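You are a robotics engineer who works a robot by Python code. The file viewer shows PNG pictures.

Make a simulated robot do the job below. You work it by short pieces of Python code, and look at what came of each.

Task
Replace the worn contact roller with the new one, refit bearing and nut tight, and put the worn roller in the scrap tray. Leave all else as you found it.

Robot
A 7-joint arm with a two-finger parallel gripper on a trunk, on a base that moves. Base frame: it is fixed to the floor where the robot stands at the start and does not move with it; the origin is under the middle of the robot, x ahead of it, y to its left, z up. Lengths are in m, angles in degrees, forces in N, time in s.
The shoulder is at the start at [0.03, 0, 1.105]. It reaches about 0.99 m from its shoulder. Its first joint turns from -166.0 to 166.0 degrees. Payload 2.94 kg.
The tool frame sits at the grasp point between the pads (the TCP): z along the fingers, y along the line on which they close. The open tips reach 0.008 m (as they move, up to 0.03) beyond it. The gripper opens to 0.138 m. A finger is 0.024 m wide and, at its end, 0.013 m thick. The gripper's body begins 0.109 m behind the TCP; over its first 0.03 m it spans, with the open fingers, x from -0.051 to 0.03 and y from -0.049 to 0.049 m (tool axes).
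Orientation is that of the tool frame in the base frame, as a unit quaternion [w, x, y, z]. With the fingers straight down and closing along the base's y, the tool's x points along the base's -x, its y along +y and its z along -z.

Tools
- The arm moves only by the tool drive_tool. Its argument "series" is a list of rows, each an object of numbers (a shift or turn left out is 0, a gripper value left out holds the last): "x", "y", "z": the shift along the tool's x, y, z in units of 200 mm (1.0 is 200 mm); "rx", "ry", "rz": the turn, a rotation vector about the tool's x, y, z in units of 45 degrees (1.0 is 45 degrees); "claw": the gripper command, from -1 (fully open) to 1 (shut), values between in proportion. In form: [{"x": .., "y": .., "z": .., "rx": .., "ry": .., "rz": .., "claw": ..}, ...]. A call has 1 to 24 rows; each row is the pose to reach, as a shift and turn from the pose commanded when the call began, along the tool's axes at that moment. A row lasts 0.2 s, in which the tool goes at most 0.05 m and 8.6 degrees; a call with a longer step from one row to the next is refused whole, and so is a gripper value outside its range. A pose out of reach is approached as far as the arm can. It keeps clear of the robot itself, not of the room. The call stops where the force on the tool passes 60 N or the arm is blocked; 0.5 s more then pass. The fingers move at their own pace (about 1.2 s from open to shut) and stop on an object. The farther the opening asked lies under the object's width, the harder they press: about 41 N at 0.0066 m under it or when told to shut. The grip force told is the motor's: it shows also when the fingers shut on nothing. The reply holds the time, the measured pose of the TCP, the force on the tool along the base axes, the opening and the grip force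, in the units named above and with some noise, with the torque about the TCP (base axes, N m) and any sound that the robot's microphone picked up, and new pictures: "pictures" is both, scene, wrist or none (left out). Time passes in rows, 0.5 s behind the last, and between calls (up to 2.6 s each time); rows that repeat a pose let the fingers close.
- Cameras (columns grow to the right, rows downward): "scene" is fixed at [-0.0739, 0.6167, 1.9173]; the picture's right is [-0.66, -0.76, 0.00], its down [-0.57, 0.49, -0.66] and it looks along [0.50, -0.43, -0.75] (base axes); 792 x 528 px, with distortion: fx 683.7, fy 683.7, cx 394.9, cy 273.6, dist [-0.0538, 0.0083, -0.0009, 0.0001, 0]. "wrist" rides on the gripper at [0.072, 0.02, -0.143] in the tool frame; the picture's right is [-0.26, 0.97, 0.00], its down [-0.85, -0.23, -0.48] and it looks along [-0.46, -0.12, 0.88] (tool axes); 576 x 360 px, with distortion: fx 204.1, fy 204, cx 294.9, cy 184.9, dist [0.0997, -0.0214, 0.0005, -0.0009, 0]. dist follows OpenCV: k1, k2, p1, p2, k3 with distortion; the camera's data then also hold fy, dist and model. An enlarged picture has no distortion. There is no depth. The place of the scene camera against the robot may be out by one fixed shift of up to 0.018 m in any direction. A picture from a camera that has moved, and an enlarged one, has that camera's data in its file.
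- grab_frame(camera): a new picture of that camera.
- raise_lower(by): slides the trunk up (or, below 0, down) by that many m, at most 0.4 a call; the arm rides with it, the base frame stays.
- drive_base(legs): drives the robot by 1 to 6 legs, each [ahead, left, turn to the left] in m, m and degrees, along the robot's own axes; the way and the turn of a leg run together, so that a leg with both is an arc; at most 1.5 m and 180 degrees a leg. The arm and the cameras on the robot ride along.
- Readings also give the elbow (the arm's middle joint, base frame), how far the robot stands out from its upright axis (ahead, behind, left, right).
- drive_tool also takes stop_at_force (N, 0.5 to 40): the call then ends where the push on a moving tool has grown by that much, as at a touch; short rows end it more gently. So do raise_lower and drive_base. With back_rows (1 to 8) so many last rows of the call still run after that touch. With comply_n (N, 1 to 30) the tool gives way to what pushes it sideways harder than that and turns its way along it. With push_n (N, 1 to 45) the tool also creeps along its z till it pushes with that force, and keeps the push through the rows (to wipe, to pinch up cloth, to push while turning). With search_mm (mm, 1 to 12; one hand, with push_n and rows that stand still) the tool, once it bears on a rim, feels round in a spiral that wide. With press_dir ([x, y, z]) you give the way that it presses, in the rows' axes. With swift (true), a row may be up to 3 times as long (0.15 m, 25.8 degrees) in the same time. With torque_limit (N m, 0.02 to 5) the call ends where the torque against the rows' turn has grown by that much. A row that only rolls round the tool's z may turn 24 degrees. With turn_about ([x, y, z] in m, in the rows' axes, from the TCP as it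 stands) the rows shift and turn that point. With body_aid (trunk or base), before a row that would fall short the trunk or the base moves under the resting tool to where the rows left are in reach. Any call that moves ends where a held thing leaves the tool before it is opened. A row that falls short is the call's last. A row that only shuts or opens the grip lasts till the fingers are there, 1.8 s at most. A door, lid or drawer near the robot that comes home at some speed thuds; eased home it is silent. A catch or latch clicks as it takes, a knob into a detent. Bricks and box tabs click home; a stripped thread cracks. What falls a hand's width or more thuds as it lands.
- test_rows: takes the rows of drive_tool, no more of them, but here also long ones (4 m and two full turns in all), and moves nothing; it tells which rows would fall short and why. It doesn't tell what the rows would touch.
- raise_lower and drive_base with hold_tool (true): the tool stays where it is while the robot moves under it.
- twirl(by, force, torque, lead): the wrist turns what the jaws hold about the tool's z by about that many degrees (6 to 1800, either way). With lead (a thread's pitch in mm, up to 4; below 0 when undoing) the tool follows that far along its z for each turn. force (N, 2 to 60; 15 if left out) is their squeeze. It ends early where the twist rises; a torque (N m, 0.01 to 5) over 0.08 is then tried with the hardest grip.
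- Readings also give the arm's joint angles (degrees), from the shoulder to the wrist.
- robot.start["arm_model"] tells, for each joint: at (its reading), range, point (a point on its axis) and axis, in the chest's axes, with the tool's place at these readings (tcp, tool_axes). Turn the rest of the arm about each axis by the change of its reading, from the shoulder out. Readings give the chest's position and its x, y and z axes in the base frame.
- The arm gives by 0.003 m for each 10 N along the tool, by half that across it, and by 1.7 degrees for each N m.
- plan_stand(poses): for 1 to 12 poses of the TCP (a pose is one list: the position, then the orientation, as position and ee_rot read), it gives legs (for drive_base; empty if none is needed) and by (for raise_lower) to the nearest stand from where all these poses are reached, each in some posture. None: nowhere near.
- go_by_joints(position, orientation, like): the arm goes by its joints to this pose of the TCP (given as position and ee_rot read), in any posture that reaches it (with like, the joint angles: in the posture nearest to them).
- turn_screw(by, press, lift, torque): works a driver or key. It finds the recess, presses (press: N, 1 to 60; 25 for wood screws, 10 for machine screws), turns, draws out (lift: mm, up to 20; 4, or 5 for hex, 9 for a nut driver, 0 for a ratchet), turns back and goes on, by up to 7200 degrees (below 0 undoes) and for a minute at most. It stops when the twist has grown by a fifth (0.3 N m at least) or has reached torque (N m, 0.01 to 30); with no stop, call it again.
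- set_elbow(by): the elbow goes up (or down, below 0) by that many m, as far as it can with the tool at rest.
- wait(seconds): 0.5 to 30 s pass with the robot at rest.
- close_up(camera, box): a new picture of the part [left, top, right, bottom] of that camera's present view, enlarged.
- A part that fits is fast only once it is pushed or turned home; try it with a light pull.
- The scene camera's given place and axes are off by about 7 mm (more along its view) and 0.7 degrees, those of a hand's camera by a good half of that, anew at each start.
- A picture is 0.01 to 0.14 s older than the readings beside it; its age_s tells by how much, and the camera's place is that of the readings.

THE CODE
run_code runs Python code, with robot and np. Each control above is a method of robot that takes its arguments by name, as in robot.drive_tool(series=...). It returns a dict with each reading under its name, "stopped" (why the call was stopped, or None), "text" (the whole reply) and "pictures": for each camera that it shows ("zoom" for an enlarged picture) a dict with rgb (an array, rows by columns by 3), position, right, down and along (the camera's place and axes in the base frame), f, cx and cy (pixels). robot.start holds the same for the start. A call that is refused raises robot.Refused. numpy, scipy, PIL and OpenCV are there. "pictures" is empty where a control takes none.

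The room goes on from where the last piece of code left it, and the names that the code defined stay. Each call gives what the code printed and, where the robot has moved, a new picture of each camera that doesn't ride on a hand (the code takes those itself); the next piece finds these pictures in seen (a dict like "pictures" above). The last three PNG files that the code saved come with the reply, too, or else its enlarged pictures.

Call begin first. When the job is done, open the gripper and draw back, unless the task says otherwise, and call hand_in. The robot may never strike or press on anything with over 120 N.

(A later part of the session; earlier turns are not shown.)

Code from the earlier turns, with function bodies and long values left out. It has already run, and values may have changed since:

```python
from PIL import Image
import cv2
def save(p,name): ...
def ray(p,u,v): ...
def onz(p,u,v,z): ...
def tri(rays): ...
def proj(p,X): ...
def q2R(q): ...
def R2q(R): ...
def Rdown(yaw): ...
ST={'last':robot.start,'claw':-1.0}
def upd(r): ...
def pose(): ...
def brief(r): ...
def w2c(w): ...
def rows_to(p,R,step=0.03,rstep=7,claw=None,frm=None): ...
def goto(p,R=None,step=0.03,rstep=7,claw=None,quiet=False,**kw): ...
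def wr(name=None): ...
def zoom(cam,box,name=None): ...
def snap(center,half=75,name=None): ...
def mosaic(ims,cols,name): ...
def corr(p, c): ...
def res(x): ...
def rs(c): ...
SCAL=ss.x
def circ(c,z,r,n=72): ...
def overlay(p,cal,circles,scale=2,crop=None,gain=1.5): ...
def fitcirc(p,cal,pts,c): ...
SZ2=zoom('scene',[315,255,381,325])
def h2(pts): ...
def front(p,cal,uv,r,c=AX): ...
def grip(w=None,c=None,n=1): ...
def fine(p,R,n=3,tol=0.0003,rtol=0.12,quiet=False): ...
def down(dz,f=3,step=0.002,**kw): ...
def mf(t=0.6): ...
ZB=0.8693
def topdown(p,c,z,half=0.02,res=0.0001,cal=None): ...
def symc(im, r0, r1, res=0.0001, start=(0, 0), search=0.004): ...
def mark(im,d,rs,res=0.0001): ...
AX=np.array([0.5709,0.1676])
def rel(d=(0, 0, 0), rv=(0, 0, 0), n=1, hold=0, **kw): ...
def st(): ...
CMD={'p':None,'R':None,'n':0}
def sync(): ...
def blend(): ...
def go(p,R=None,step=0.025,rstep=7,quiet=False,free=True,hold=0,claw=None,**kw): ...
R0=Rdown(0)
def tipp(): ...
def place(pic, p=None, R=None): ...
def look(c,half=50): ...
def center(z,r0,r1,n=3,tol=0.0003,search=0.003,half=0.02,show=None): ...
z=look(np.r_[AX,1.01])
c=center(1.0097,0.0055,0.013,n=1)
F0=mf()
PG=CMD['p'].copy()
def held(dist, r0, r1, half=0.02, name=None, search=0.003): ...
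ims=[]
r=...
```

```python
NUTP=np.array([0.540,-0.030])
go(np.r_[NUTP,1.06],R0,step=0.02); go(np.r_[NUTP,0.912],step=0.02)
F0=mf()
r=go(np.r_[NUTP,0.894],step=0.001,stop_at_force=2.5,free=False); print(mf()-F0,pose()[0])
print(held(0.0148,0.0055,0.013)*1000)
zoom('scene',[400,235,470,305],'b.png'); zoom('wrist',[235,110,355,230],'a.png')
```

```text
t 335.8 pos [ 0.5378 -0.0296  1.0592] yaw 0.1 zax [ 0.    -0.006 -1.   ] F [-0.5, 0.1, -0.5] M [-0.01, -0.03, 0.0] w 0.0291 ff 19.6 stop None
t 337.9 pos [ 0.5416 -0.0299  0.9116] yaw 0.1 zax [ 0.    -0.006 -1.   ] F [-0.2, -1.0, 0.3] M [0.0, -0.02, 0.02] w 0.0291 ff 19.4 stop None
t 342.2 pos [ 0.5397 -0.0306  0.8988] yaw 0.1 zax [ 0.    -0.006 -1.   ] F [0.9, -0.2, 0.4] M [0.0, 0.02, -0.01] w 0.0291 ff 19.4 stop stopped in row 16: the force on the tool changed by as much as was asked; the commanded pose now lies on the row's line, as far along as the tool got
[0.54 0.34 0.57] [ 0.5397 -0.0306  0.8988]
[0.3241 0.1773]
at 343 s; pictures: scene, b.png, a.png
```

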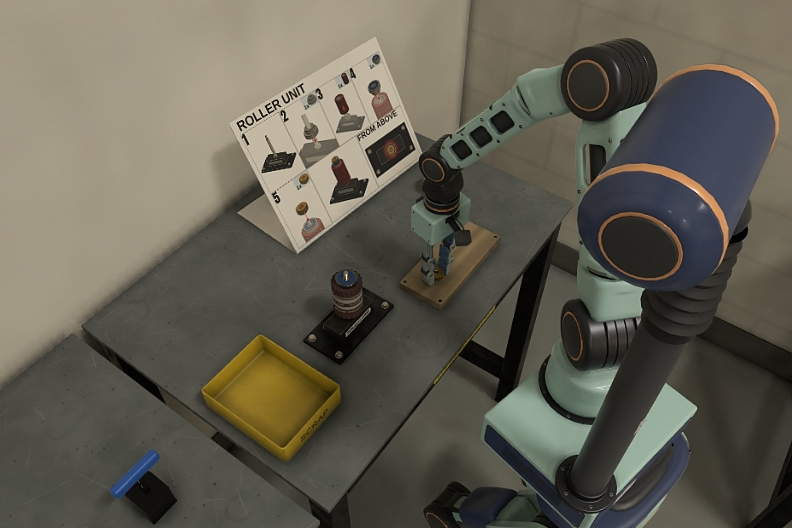

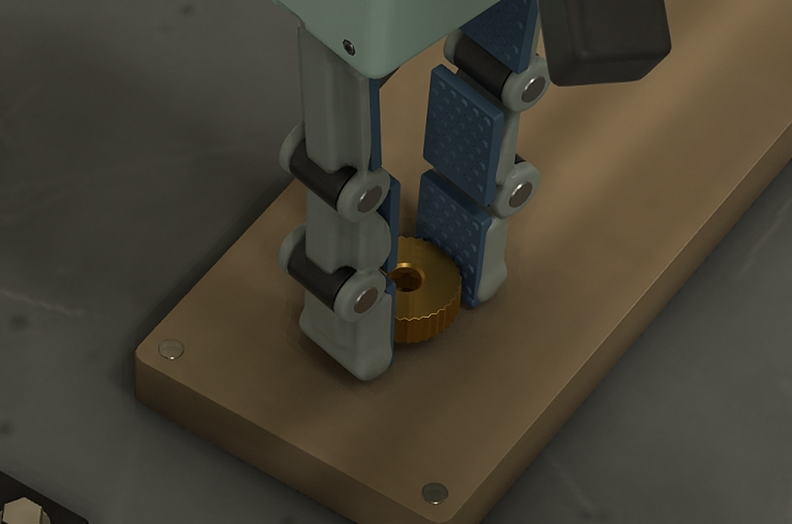

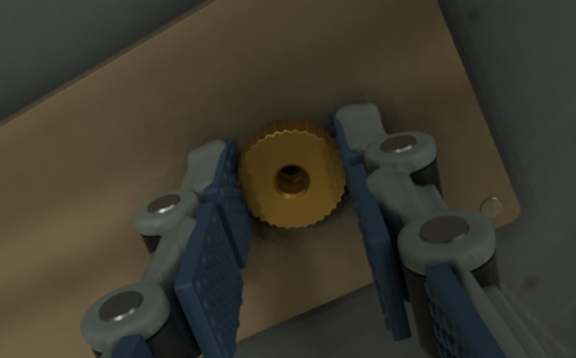

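```python
ZPUT_N=CMD['p'][2]
r=grip(0.034); brief(r); r=grip(0.044); brief(r)
print(held(0.0148,0.0055,0.013)*1000)
go(CMD['p']+[0,0,0.025],step=0.005)
c=center(ZB+0.0152,0.0055,0.013,n=1,show='c.png'); NUTP=c; print(c)
zoom('scene',[400,235,470,305],'b.png')
go(np.r_[NUTP,1.06]); grip(0.056); go(np.r_[0.5724,0.1667,1.06]); go(np.r_[0.5724,0.1667,1.04])
c=center(0.9887,0.0085,0.0195,n=2,half=0.025,show='a.png'); print(c)
```

```text
t 343.4 pos [ 0.5397 -0.0306  0.8988] yaw 0.1 zax [ 0.    -0.006 -1.   ] F [-0.1, 0.5, 0.2] M [0.01, -0.01, 0.0] w 0.034 ff 0.6 stop None
t 344.1 pos [ 0.5397 -0.0306  0.8988] yaw 0.1 zax [ 0.    -0.006 -1.   ] F [-0.5, -0.5, -0.1] M [0.0, 0.0, 0.01] w 0.0446 ff 0.6 stop None
[ 0.4274 -0.135 ]
t 345.7 pos [ 0.5393 -0.0296  0.9241] yaw 0.1 zax [ 0.002 -0.006 -1.   ] F [1.0, -0.5, 0.1] M [0.0, 0.0, 0.01] w 0.0446 ff 0.0 stop None
offset mm [0.1743 0.2494]
[ 0.5397 -0.0301]
t 347.3 pos [ 0.5401 -0.0319  1.0593] yaw 0.1 zax [ 0.002 -0.006 -1.   ] F [0.7, 0.5, -0.3] M [0.02, -0.01, 0.01] w 0.0446 ff 0.1 stop None
t 350.1 pos [0.5725 0.1669 1.0599] yaw 0.1 zax [-0.002 -0.006 -1.   ] F [0.4, 0.2, 0.0] M [0.01, -0.02, 0.03] w 0.0569 ff 0.1 stop None
t 350.8 pos [0.5727 0.1659 1.0409] yaw 0.1 zax [ 0.002 -0.004 -1.   ] F [0.3, -0.2, 0.3] M [0.01, -0.03, 0.02] w 0.0569 ff 0.0 stop None
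offset mm [-0.7709  0.8011]
offset mm [-0.2376  0.0166]
[0.5715 0.1671]
at 351 s; pictures: scene, c.png, b.png, a.png
```

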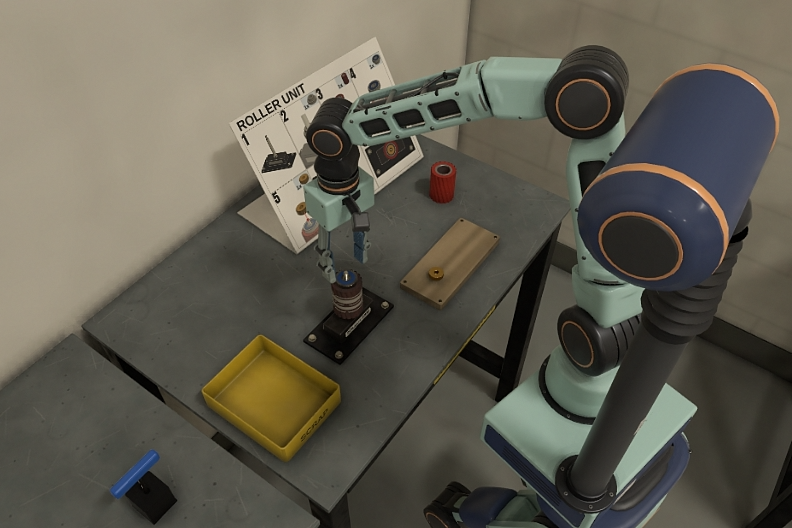

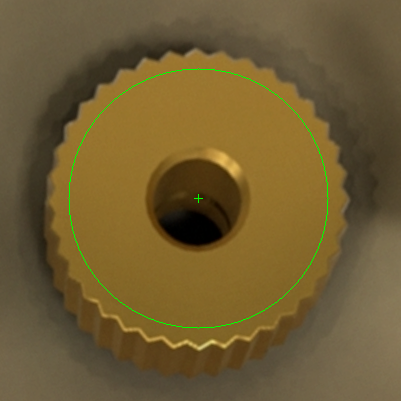

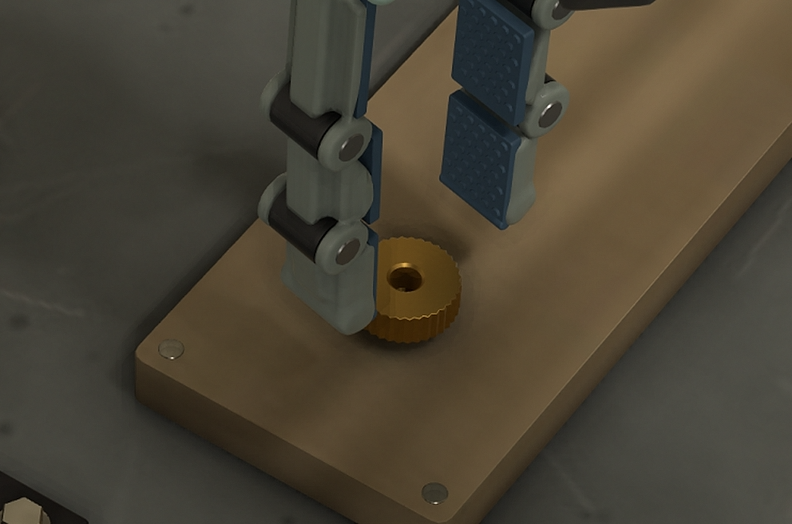

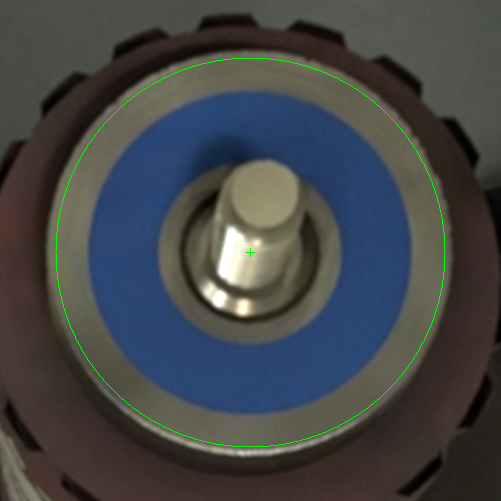

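```python
grip(0.048)
go(np.r_[CMD['p'][:2],1.019],step=0.008,free=False)
c=center(0.9887,0.0085,0.0195,n=2,half=0.025)
r=go(np.r_[CMD['p'][:2],1.003],step=0.001,stop_at_force=2.5,free=False)
ZT_roll=CMD['p'][2]; print('touch',ZT_roll)
go(CMD['p']+[0,0,0.001],free=False)
c=center(0.9887+(ZT_roll-1.0087),0.0085,0.0195,n=2,half=0.025)
F0=mf(); r=grip(0.0352); brief(r); print(mf()-F0)
zoom('scene',[305,225,391,305],'b.png'); zoom('wrist',[235,110,355,230],'a.png')
```

```text
t 352.9 pos [0.5715 0.1672 1.0194] yaw 0.1 zax [ 0.002 -0.004 -1.   ] F [-1.0, -0.6, -0.3] M [-0.02, 0.02, -0.01] w 0.0486 ff 0.1 stop None
offset mm [-0.0874 -0.6156]
offset mm [ 0.4264 -0.0315]
t 356.8 pos [0.5714 0.1667 1.0089] yaw 0.1 zax [ 0.002 -0.002 -1.   ] F [-0.1, -0.2, 0.4] M [0.0, 0.0, 0.03] w 0.0486 ff 0.0 stop stopped in row 15: the force on the tool changed by as much as was asked; the commanded pose now lies on the row's line, as far along as the tool got
touch 1.0089
t 357.3 pos [0.5728 0.1665 1.0093] yaw 0.1 zax [ 0.002 -0.004 -1.   ] F [-0.7, 0.8, 0.0] M [0.01, 0.0, -0.01] w 0.0486 ff 0.1 stop None
offset mm [0.1943 0.1234]
t 358.7 pos [0.5729 0.1665 1.0093] yaw 0.1 zax [ 0.002 -0.004 -1.   ] F [0.1, 1.1, 0.6] M [0.0, 0.01, -0.03] w 0.0399 ff 23.7 stop None
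[ 0.28  0.35 -0.49]
at 359 s; pictures: scene, b.png, a.png
```

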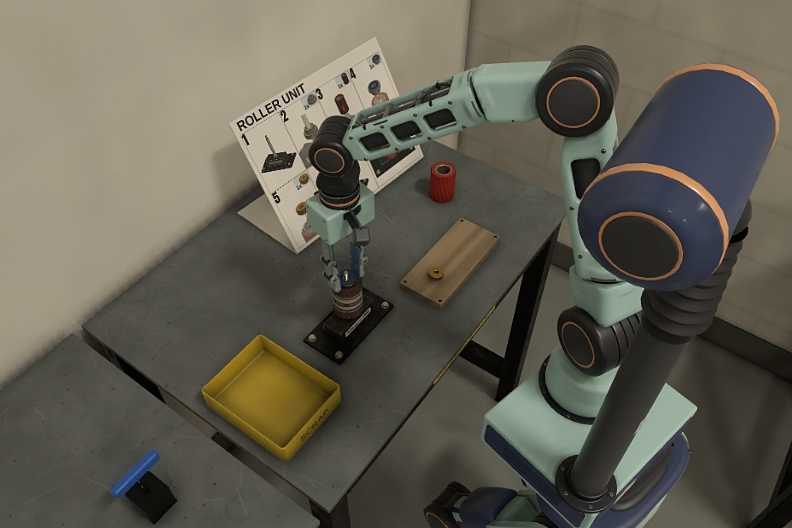

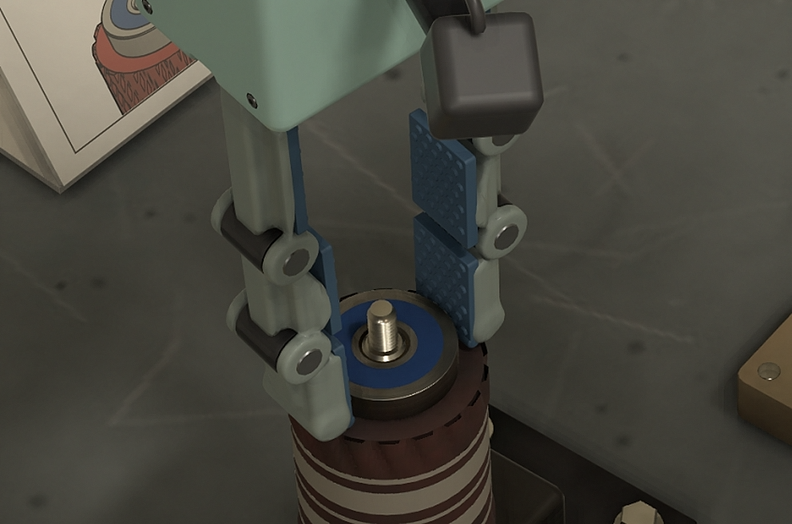

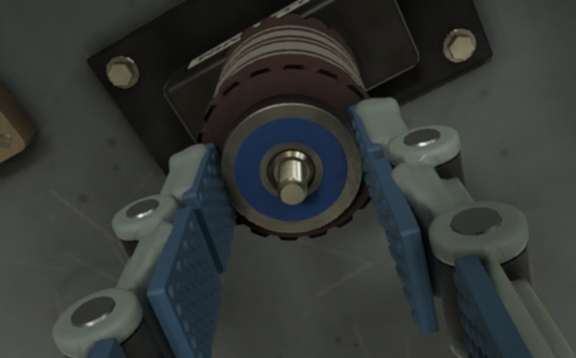

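```python
PB=CMD['p'].copy(); DB=PB[2]-0.9889; print(PB,DB, held(DB,0.0095,0.0195,0.025)*1000)
for dz in (0.0015,0.003,0.006,0.010,0.015,0.020,0.026,0.034,0.05):
    r=go(PB+[0,0,dz],free=False,quiet=True,step=0.002,stop_at_force=8); s_=r['stopped']; f=mf()-F0; r=ST['last']
    print(dz,f,r['grip_width'],r['finger_force'],held(DB,0.0095,0.0195,0.025)*1000,s_)
    if r['grip_width']<0.037 or s_ or np.linalg.norm(f)>8: break
zoom('scene',[305,225,391,305],'b.png'); zoom('wrist',[235,90,355,230],'a.png')
```

```text
[0.5714 0.1667 1.0099] 0.020999999999999797 [0.0951 0.0005]
0.0015 [ 0.47  0.69 -1.29] 0.0399 23.1 [0.0927 0.0057] None
0.003 [ 0.84  0.23 -1.22] 0.0399 23.9 [0.0822 0.0047] None
0.006 [ 0.32  0.12 -1.25] 0.0399 22.9 [ 0.0562 -0.004 ] None
0.01 [ 0.59  0.4  -1.66] 0.0399 23.2 [0.0625 0.0037] None
0.015 [ 0.52  0.69 -1.13] 0.0399 23.4 [0.0574 0.0086] None
0.02 [ 0.45  0.06 -0.87] 0.0399 23.2 [0.0582 0.0004] None
0.026 [ 0.62  0.35 -1.59] 0.0399 23.7 [0.0559 0.0095] None
0.034 [ 0.65  0.44 -1.09] 0.0399 23.0 [ 0.0492 -0.0015] None
0.05 [ 0.    0.16 -1.23] 0.0399 23.3 [0.0587 0.0002] None
at 374 s; pictures: scene, b.png, a.png
```

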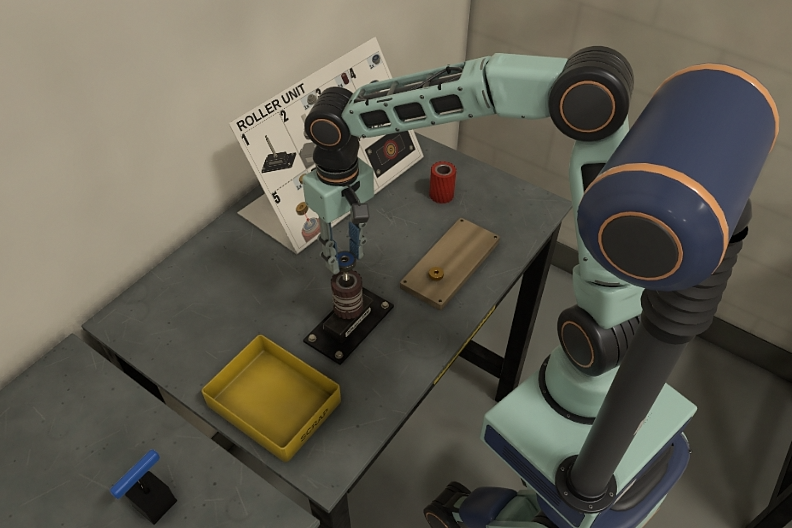

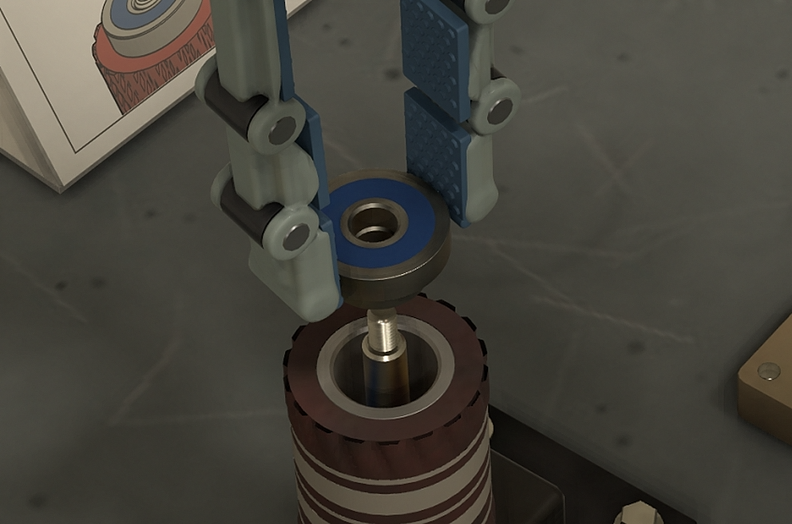

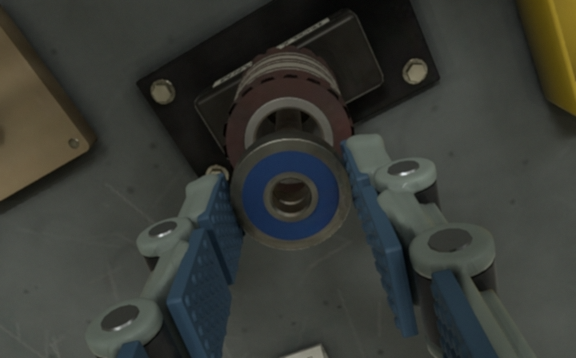

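```python
BRGP=np.array([0.566,-0.135])
go(CMD['p']+[0,0,0.02]); go(np.r_[BRGP,1.08],step=0.02); go(np.r_[BRGP,0.93],step=0.02)
F0=mf()
r=go(np.r_[BRGP,0.906],step=0.00101,stop_at_force=2.5,free=False)
if not r['stopped']: r=go(np.r_[BRGP,0.897],step=0.001,stop_at_force=2.5,free=False)
print(mf()-F0,pose()[0]); print(held(DB,0.0095,0.0195,0.025)*1000)
zoom('scene',[425,205,495,275],'b.png'); zoom('wrist',[235,110,355,230],'a.png')
```

```text
t 375.1 pos [0.5727 0.1661 1.0799] yaw 0.1 zax [ 0.002 -0.004 -1.   ] F [1.4, 0.2, -0.7] M [0.0, 0.01, -0.02] w 0.0399 ff 23.1 stop None
t 378.7 pos [ 0.5665 -0.1342  1.0794] yaw 0.1 zax [ 0.002 -0.004 -1.   ] F [0.4, -0.1, -1.2] M [-0.02, 0.03, 0.01] w 0.0399 ff 23.4 stop None
t 380.8 pos [ 0.5658 -0.1341  0.9276] yaw 0.1 zax [ 0.002 -0.004 -1.   ] F [0.6, 0.0, -1.8] M [-0.04, -0.01, 0.0] w 0.0399 ff 23.0 stop None
t 386.4 pos [ 0.5653 -0.1346  0.9091] yaw 0.1 zax [ 0.002 -0.004 -1.   ] F [0.2, 0.8, 0.1] M [0.02, 0.0, 0.01] w 0.0399 ff 22.8 stop stopped in row 23: the force on the tool changed by as much as was asked; the commanded pose now lies on the row's line, as far along as the tool got
[-0.01  0.29  0.82] [ 0.5653 -0.1346  0.9091]
[ 0.0516 -0.0359]
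at 387 s; pictures: scene, b.png, a.png
```

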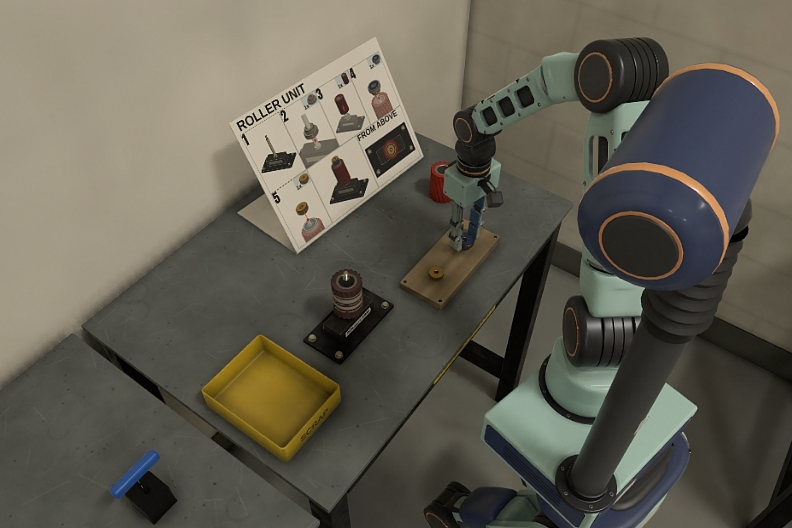

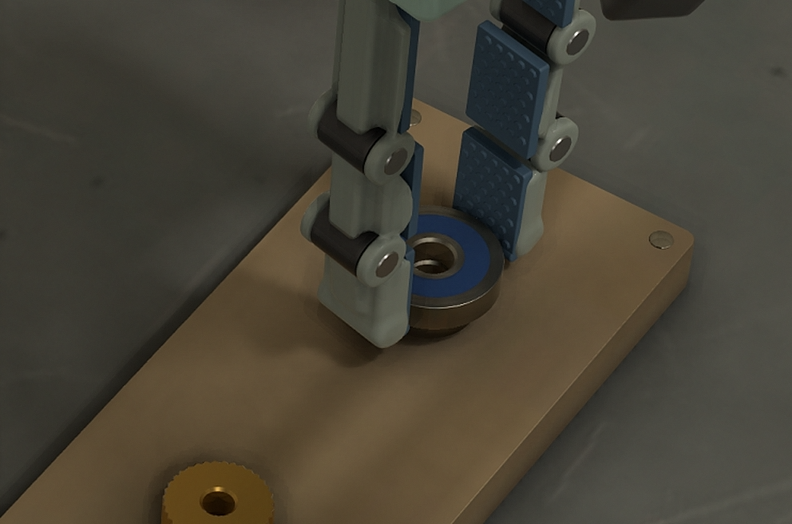

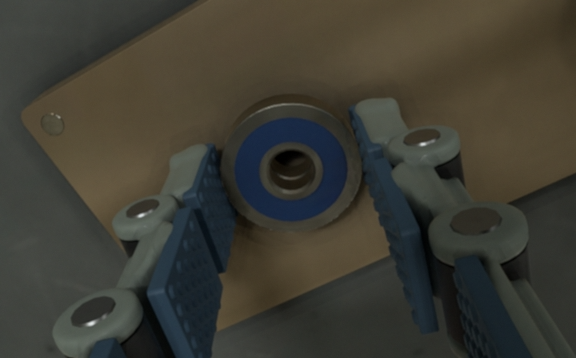

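```python
ZPUT_B=CMD['p'][2]
r=grip(0.044); r=grip(0.054); brief(r)
go(CMD['p']+[0,0,0.025],step=0.005)
BRGP=center(ZPUT_B-DB,0.0085,0.0195,n=1,half=0.025); print(BRGP)
go(np.r_[BRGP,1.06]); grip(0.078); go(np.r_[0.5718,0.1668,1.06]); go(np.r_[0.5718,0.1668,1.02])
c=center(0.980,0.0165,0.0265,n=2,half=0.034,show='c.png'); print(c)
r=go(np.r_[c,0.982],step=0.004,stop_at_force=4,free=False)
c=center(0.980,0.0165,0.0265,n=2,half=0.034); print(c)
F0=mf(); r=grip(0.0515); brief(r); print(mf()-F0)
zoom('scene',[300,230,400,340],'b.png'); zoom('wrist',[215,110,375,250],'a.png')
```

```text
t 388.4 pos [ 0.5654 -0.1347  0.9091] yaw 0.1 zax [-0.006 -0.    -1.   ] F [0.1, 0.2, 0.6] M [-0.02, 0.02, 0.02] w 0.054 ff 0.1 stop None
t 389.9 pos [ 0.565  -0.1349  0.9341] yaw 0.1 zax [-0.004 -0.    -1.   ] F [-0.7, 0.7, 0.8] M [-0.01, 0.0, 0.01] w 0.054 ff 0.0 stop None
offset mm [0.2753 0.1596]
[ 0.5654 -0.1347]
t 391.5 pos [ 0.5656 -0.1353  1.059 ] yaw 0.1 zax [-0.002 -0.    -1.   ] F [-0.7, -0.4, 0.1] M [-0.02, 0.01, -0.05] w 0.0537 ff 0.1 stop None
t 395.4 pos [0.5711 0.1667 1.0608] yaw 0.1 zax [-0.002 -0.002 -1.   ] F [-0.4, 1.1, -1.0] M [-0.01, 0.03, 0.0] w 0.0779 ff 0.2 stop None
t 396.2 pos [0.5729 0.1654 1.0207] yaw 0.1 zax [-0.002 -0.    -1.   ] F [0.2, 0.4, 0.3] M [0.02, 0.0, 0.01] w 0.0779 ff 0.0 stop None
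offset mm [-0.6499  0.6415]
offset mm [ 0.0817 -0.0793]
[0.5714 0.167 ]
t 399.2 pos [0.5718 0.1674 0.9827] yaw 0.1 zax [-0.002 -0.    -1.   ] F [-0.1, -0.7, 0.2] M [0.01, 0.0, 0.0] w 0.0779 ff 0.1 stop None
offset mm [ 0.1203 -0.4608]
offset mm [ 0.1725 -0.3965]
[0.5717 0.1662]
t 401.2 pos [0.5719 0.1672 0.9828] yaw 0.1 zax [-0.002 -0.    -1.   ] F [-0.6, 0.3, 0.6] M [0.04, 0.03, -0.01] w 0.0552 ff 19.3 stop None
[0.09 0.01 0.26]
at 402 s; pictures: scene, c.png, b.png, a.png
```

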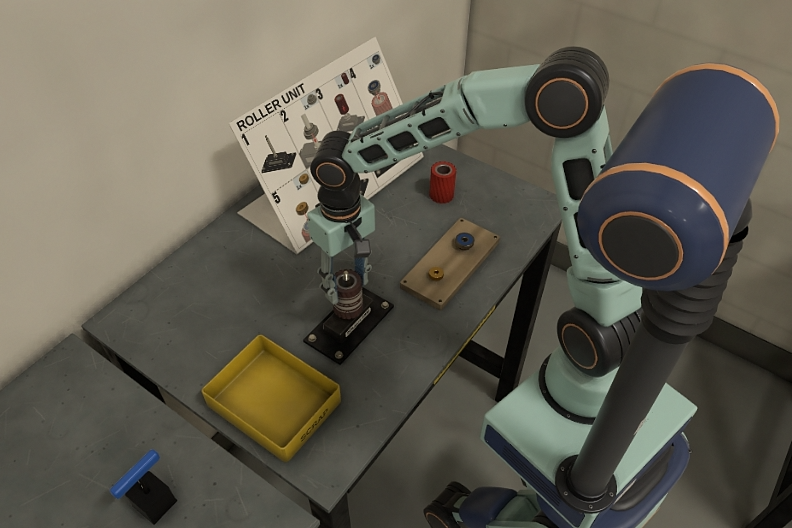

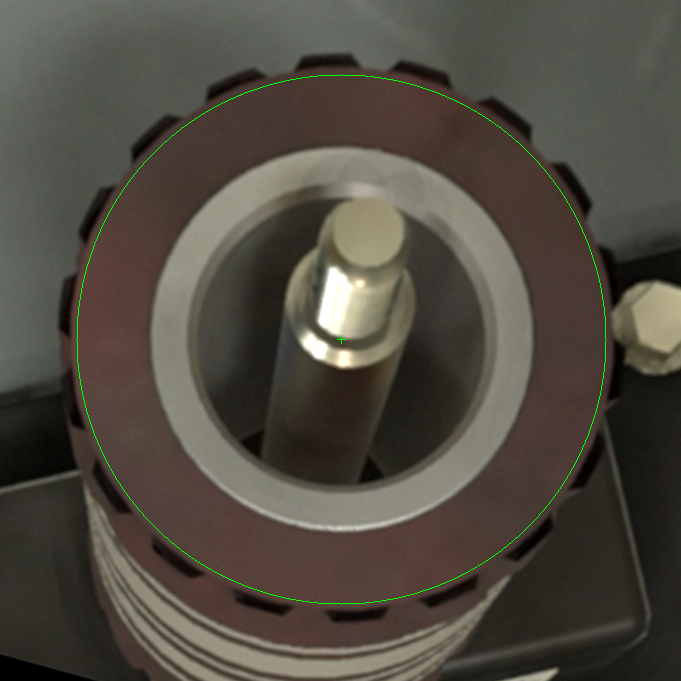

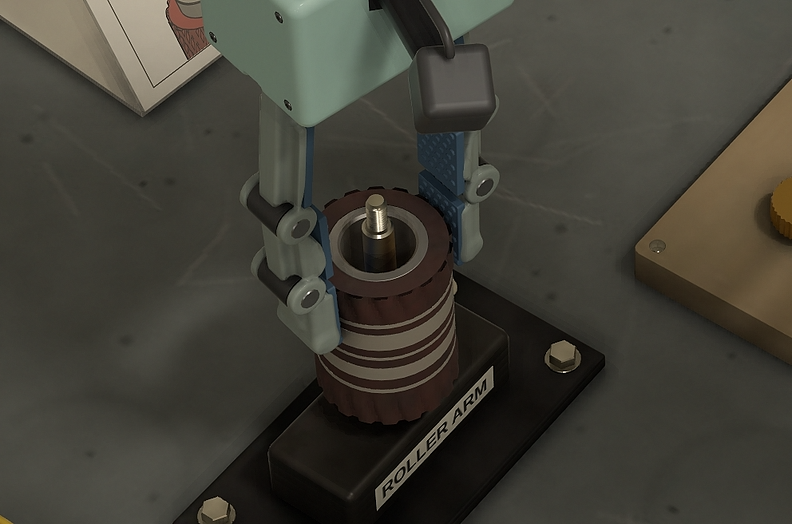

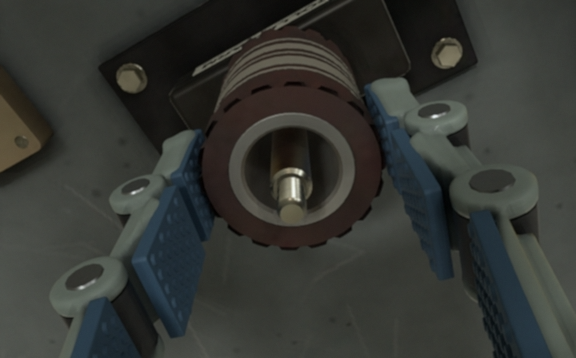

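```python
r=grip(0.0485+0.0); brief(r)
PR=CMD['p'].copy(); DR=PR[2]-0.980; print(PR,held(DR,0.0165,0.0265,0.034)*1000)
for dz in (0.002,0.005,0.010,0.016,0.025,0.045):
    r=go(PR+[0,0,dz],free=False,quiet=True,step=0.002,stop_at_force=10); s_=r['stopped']; f=mf()-F0; r=ST['last']
    print(dz,f,r['grip_width'],r['finger_force'],held(DR,0.0165,0.0265,0.034)*1000,s_)
    if r['grip_width']<0.052 or s_ or np.linalg.norm(f)>10: break
zoom('scene',[300,240,400,350],'b.png'); zoom('wrist',[215,90,375,250],'a.png')
```

```text
t 402.4 pos [0.5719 0.1671 0.9828] yaw 0.1 zax [-0.002  0.002 -1.   ] F [0.6, 0.0, 0.9] M [0.02, 0.0, 0.01] w 0.0552 ff 39.9 stop None
[0.5715 0.1666 0.982 ] [0.0776 0.157 ]
0.002 [ 0.34 -0.09 -1.85] 0.0552 40.1 [0.0631 0.162 ] None
0.005 [ 0.29 -0.07 -1.88] 0.0552 39.3 [0.0776 0.1611] None
0.01 [ 0.65 -0.11 -1.84] 0.0552 39.8 [0.1029 0.1381] None
0.016 [ 0.1  -0.11 -2.58] 0.0552 40.0 [0.1008 0.1317] None
0.025 [ 0.82 -0.45 -2.31] 0.0552 40.3 [0.1082 0.1287] None
0.045 [ 0.17 -0.05 -1.75] 0.0552 39.9 [0.115  0.1353] None
at 413 s; pictures: scene, b.png, a.png
```

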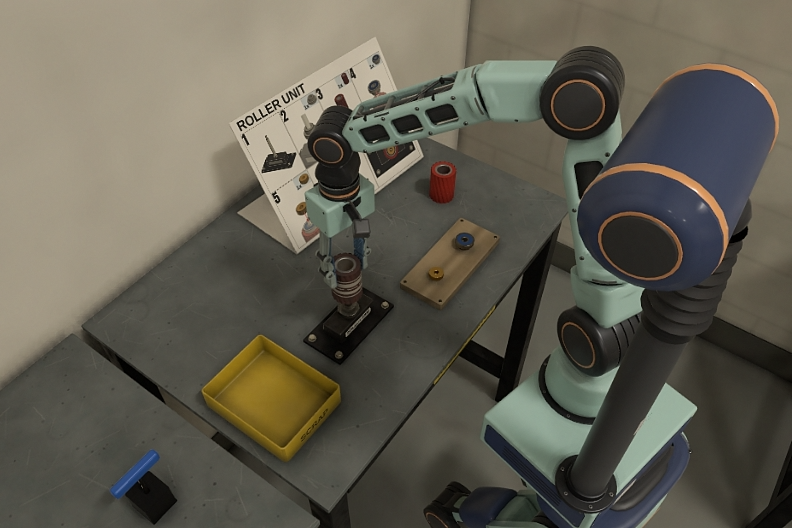

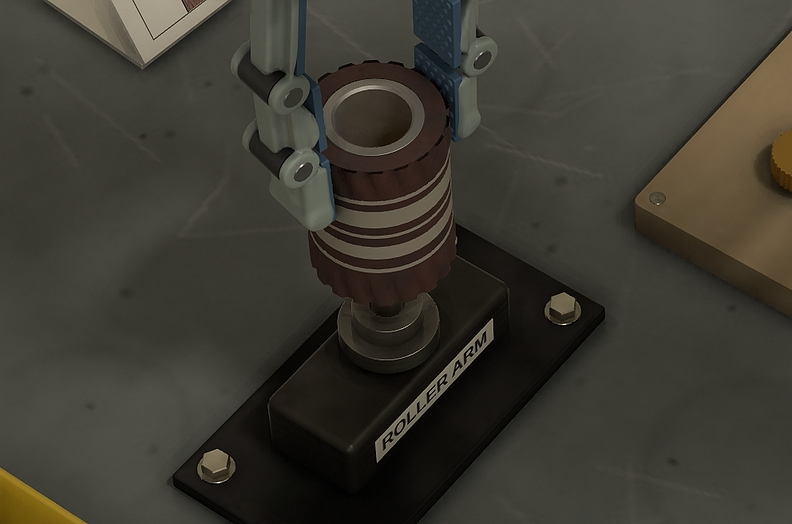

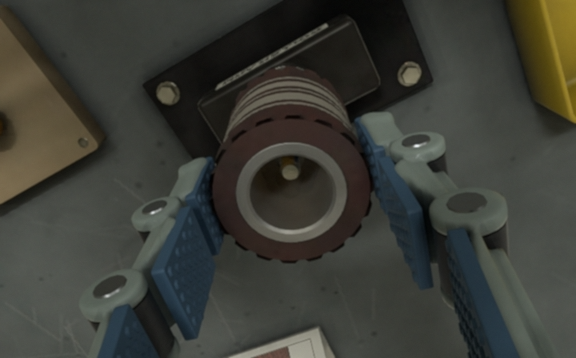

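```python
r=go(PR+[0,0,0.13],step=0.005,stop_at_force=8,free=False)
assert not r['stopped']
TR=np.array([0.523,0.375])
go(np.r_[TR,PR[2]+0.13],step=0.02); wr('c.png')
go(np.r_[TR,1.0],step=0.02)
r=go(np.r_[TR,0.955],step=0.004,stop_at_force=4)
F1=mf()
if not r['stopped']: r=go(np.r_[TR,0.926],step=0.00125,stop_at_force=3.5,free=False)
print(mf()-F1,pose()[0])
zoom('scene',[180,280,360,470],'b.png'); wr('a.png')
```

```text
t 417.6 pos [0.5707 0.1675 1.1116] yaw 0.1 zax [-0.002 -0.    -1.   ] F [0.2, 0.1, -2.7] M [-0.03, 0.01, 0.0] w 0.0552 ff 39.2 stop None
t 420.2 pos [0.5234 0.3761 1.1122] yaw 0.1 zax [ 0.004  0.002 -1.   ] F [0.7, -0.6, -2.0] M [0.04, 0.01, -0.01] w 0.0552 ff 39.9 stop None
t 421.9 pos [0.5222 0.3765 1.0002] yaw 0.1 zax [ 0.004  0.002 -1.   ] F [0.3, 0.2, -3.0] M [-0.01, -0.02, -0.03] w 0.0552 ff 40.3 stop None
t 424.7 pos [0.5247 0.3749 0.9557] yaw 0.1 zax [ 0.004  0.002 -1.   ] F [-0.3, -0.6, -2.5] M [0.0, -0.01, -0.01] w 0.0552 ff 39.5 stop None
t 429.8 pos [0.5235 0.3748 0.9319] yaw 0.1 zax [ 0.004  0.002 -1.   ] F [0.1, -0.1, -2.2] M [-0.01, 0.01, 0.01] w 0.0552 ff 39.8 stop stopped in row 20: the force on the tool changed by as much as was asked; the commanded pose now lies on the row's line, as far along as the tool got
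[0.02 0.33 0.29] [0.5236 0.3748 0.9321]
at 430 s; pictures: scene, c.png, b.png, a.png
```

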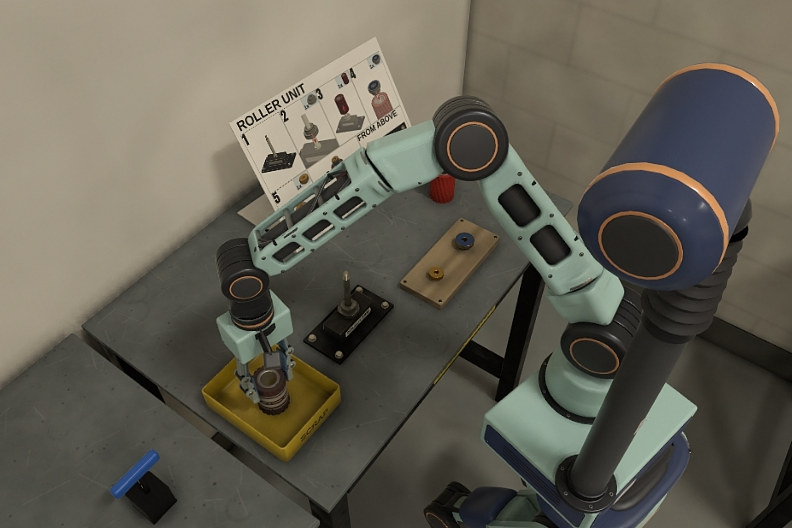

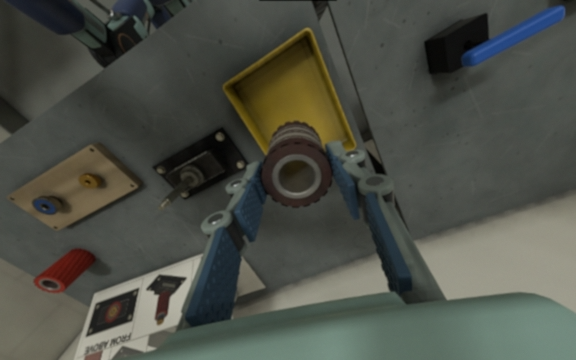

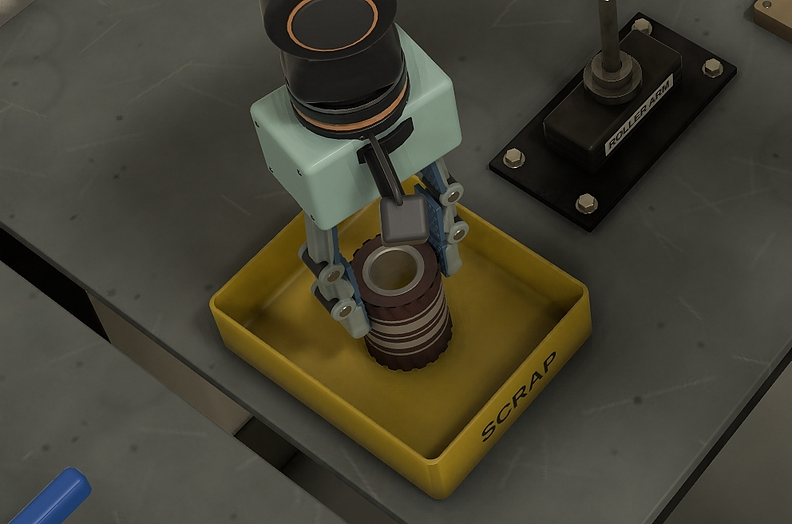

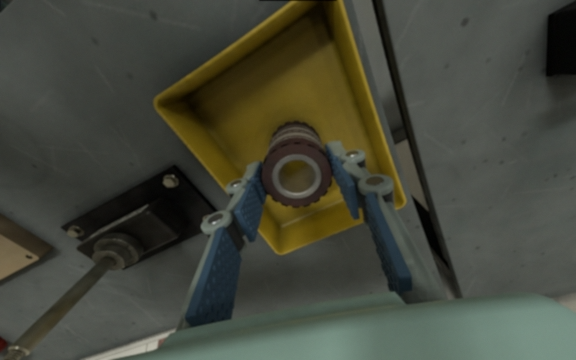

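```python
go(CMD['p']-[0,0,0.0005],free=False,quiet=True)
grip(0.06); r=grip(0.078); brief(r)
go(np.r_[TR,0.99],step=0.008); go(np.r_[TR,1.10])
go(np.r_[0.5715,0.1668,1.10],step=0.03); 
SHAFT=zoom('scene',[305,255,391,345],'b.png')
go(np.r_[0.62,-0.10,1.10],step=0.03); go(np.r_[0.724,-0.222,1.05],step=0.025)
go(np.r_[0.724,-0.222,0.985],step=0.015)
c=center(0.927,0.0165,0.0265,n=3,half=0.036,search=0.007,show='c.png'); print(c, ST['last']['joint angles'])
```

```text
t 432.2 pos [0.5242 0.3752 0.933 ] yaw 0.1 zax [ 0.002  0.002 -1.   ] F [0.1, 0.4, 0.9] M [0.02, -0.01, 0.0] w 0.0774 ff 0.1 stop None
t 434.3 pos [0.5219 0.3762 0.9913] yaw 0.1 zax [ 0.004  0.002 -1.   ] F [-0.1, 0.4, -0.1] M [0.04, -0.02, 0.02] w 0.0774 ff 0.1 stop None
t 435.8 pos [0.524  0.3741 1.1012] yaw 0.1 zax [ 0.004  0.002 -1.   ] F [0.6, 0.0, 0.2] M [-0.01, 0.01, 0.0] w 0.0774 ff 0.1 stop None
t 437.8 pos [0.573  0.168  1.1007] yaw 0.2 zax [ 0.002  0.006 -1.   ] F [0.1, -0.5, 0.2] M [-0.04, 0.0, -0.01] w 0.0774 ff 0.1 stop None
t 440.2 pos [ 0.6207 -0.1008  1.1012] yaw 0.2 zax [ 0.002  0.006 -1.   ] F [-0.2, 0.3, 0.1] M [-0.01, -0.01, 0.01] w 0.0774 ff 0.1 stop None
t 442.0 pos [ 0.7224 -0.2212  1.0501] yaw 0.2 zax [-0.     0.004 -1.   ] F [-0.4, 0.7, -0.3] M [-0.04, -0.07, 0.01] w 0.0774 ff 0.0 stop None
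t 443.3 pos [ 0.7227 -0.2225  0.9852] yaw 0.1 zax [ 0.002  0.004 -1.   ] F [-0.9, 0.1, 0.2] M [0.0, 0.02, 0.0] w 0.0774 ff 0.0 stop None
offset mm [-1.857   1.8481]
offset mm [-0.2716  0.2303]
offset mm [-0.1418  0.1192]
[ 0.7217 -0.2197] [35.1, 42.8, 23.5, 70.0, -16.5, 70.3, -11.9]
at 444 s; pictures: scene, b.png, c.png
```

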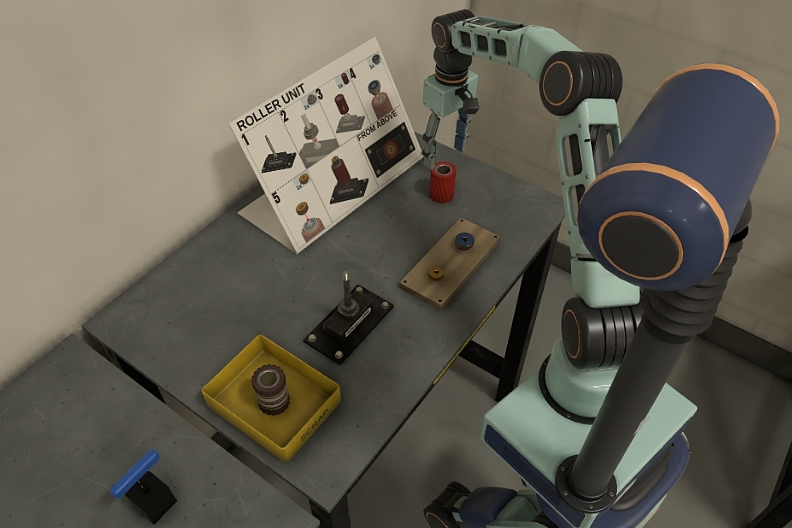

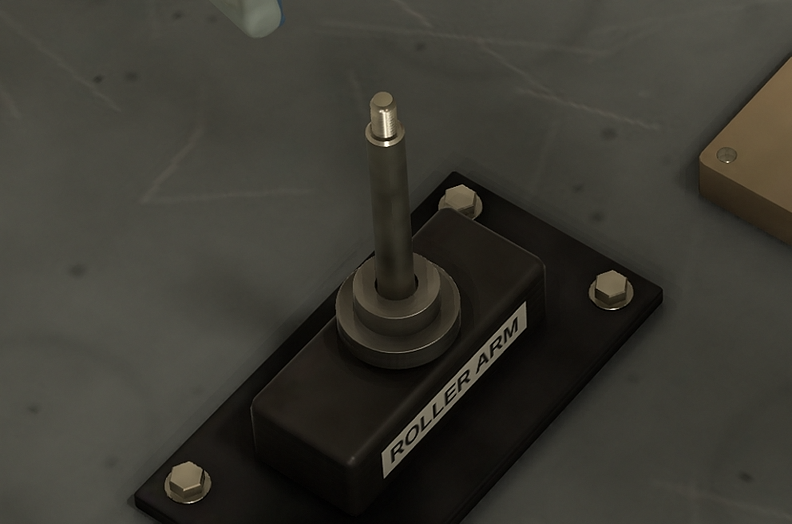

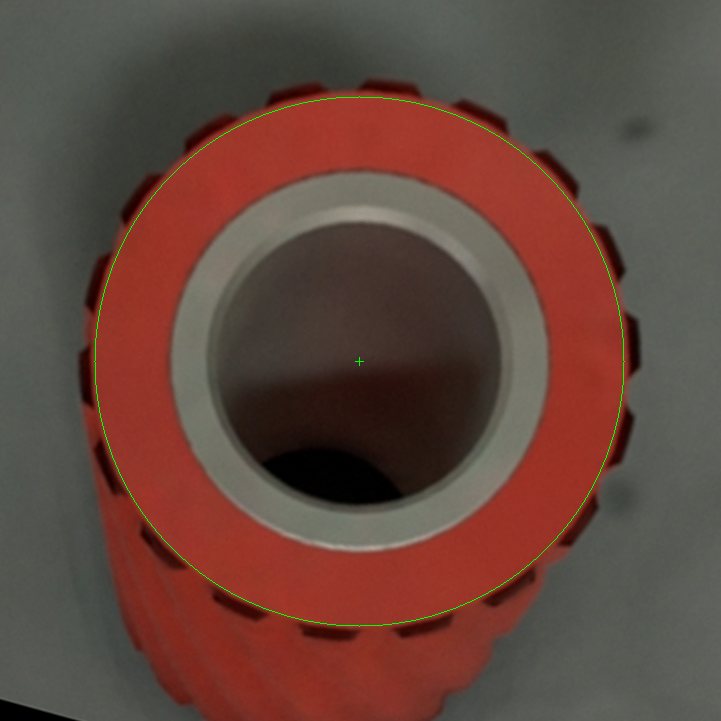

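```python
r=go(np.r_[c,0.929],step=0.004,stop_at_force=4,free=False)
c=center(0.927,0.0165,0.0265,n=3,half=0.034); print(c)
F0=mf(); r=grip(0.053); brief(r); r=grip(0.0485); brief(r); print(mf()-F0)
PNW=CMD['p'].copy(); print(held(DR,0.0165,0.0265,0.034)*1000)
go(PNW+[0,0,0.01],step=0.003,free=False); print(mf()-F0, held(DR,0.0165,0.0265,0.034,name='c.png')*1000)
go(PNW+[0,0,0.10],step=0.015); go([0.66,-0.12,1.115],step=0.02); go([0.5715,0.1668,1.115],step=0.025)
print(mf()-F0, held(DR,0.0165,0.0265,0.034)*1000)
zoom('scene',[290,190,410,330],'b.png'); zoom('wrist',[215,90,375,250],'a.png')
```

```text
t 447.8 pos [ 0.7205 -0.2194  0.9292] yaw -0.0 zax [ 0.002  0.004 -1.   ] F [-0.7, 0.1, 0.5] M [0.02, 0.02, 0.02] w 0.0774 ff 0.0 stop None
offset mm [-0.0941 -0.2528]
[ 0.7216 -0.2199]
t 449.5 pos [ 0.7222 -0.2203  0.9309] yaw -0.0 zax [ 0.002  0.004 -1.   ] F [0.1, -1.0, -0.9] M [-0.01, 0.0, 0.0] w 0.0557 ff 12.6 stop None
t 450.1 pos [ 0.7222 -0.2203  0.9309] yaw -0.0 zax [ 0.002  0.004 -1.   ] F [-0.4, -0.5, 0.5] M [-0.01, 0.01, -0.02] w 0.0553 ff 39.8 stop None
[ 0.02 -0.07  0.07]
[-0.4514  0.3193]
t 451.8 pos [ 0.7218 -0.2209  0.9413] yaw -0.0 zax [ 0.002  0.004 -1.   ] F [0.1, 0.1, -2.3] M [0.0, -0.04, -0.01] w 0.0553 ff 39.4 stop None
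[-0.22  0.29 -1.94] [-0.4422  0.3144]
t 454.2 pos [ 0.7209 -0.221   1.0305] yaw -0.0 zax [ 0.002  0.004 -1.   ] F [0.5, -0.1, -3.0] M [0.02, -0.01, 0.02] w 0.0553 ff 39.5 stop None
t 456.3 pos [ 0.6596 -0.1201  1.1162] yaw -0.0 zax [ 0.002  0.004 -1.   ] F [0.7, -0.6, -2.0] M [-0.01, -0.03, -0.02] w 0.0553 ff 39.6 stop None
t 459.3 pos [0.5719 0.1678 1.1156] yaw -0.0 zax [ 0.002  0.004 -1.   ] F [0.5, 0.0, -1.5] M [0.0, 0.03, 0.01] w 0.0553 ff 39.8 stop None
[ 0.14 -0.08 -2.41] [-0.4221  0.35  ]
at 460 s; pictures: scene, c.png, b.png, a.png
```

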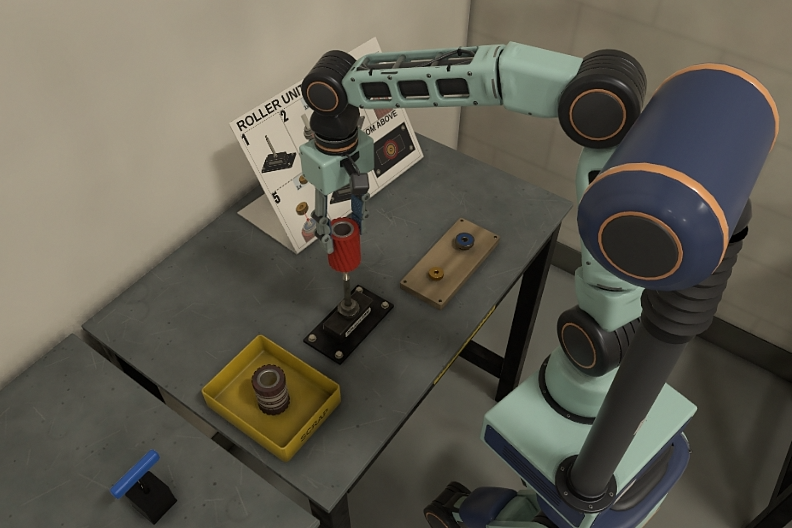

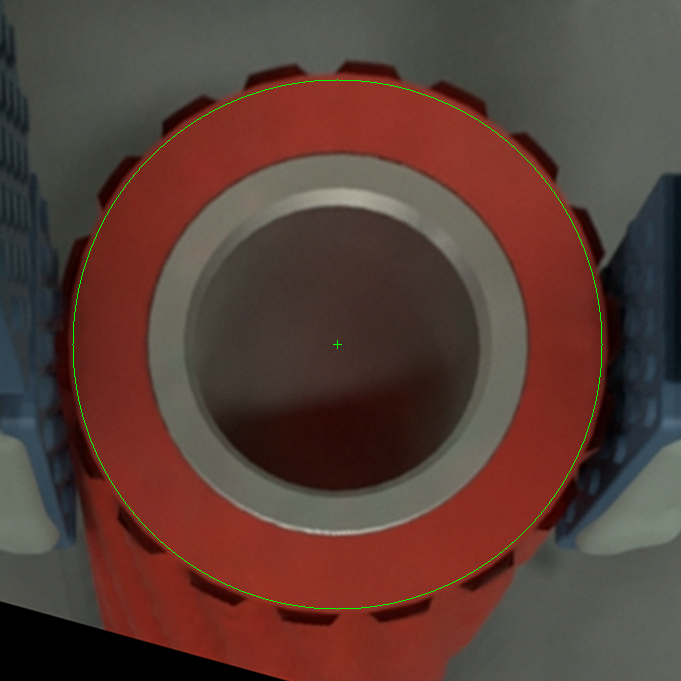

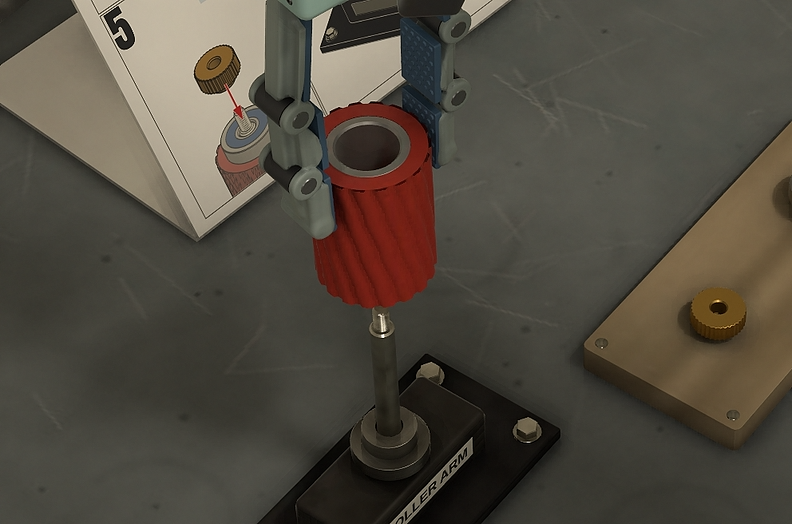

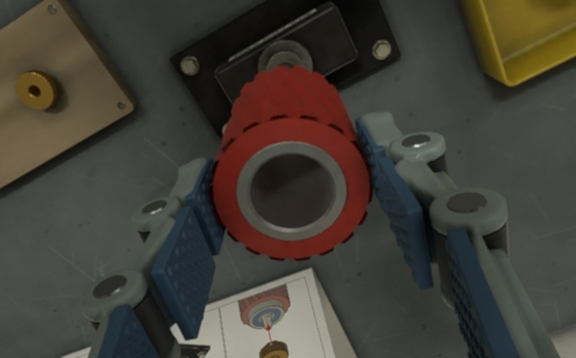

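```python
r=go([0.5717,0.1666,1.002],step=0.005,stop_at_force=4)
assert not r['stopped']
def stud(name=None,z=1.0035):
    c=CMD['p'][:2]; pic=look(np.r_[c,z],half=50); im=topdown(pic,c,z,half=0.01); d=symc(im,0.0005,0.0036,search=0.003)
    if name: Image.fromarray(cv2.resize(mark(im,d,[0.0032]),None,fx=2,fy=2)).save(name)
    return d
print('stud',stud('c.png')*1000,'roller',held(DR,0.0165,0.0265,0.034)*1000)
zoom('scene',[300,240,400,350],'b.png'); zoom('wrist',[215,90,375,250],'a.png')
```

```text
t 464.8 pos [0.5714 0.1669 1.0004] yaw -0.0 zax [ 0.002  0.004 -1.   ] F [0.0, -0.2, -2.3] M [0.01, 0.0, 0.03] w 0.0553 ff 39.5 stop None
stud [0.8354 0.1191] roller [-0.4188  0.3211]
at 465 s; pictures: scene, c.png, b.png, a.png
```

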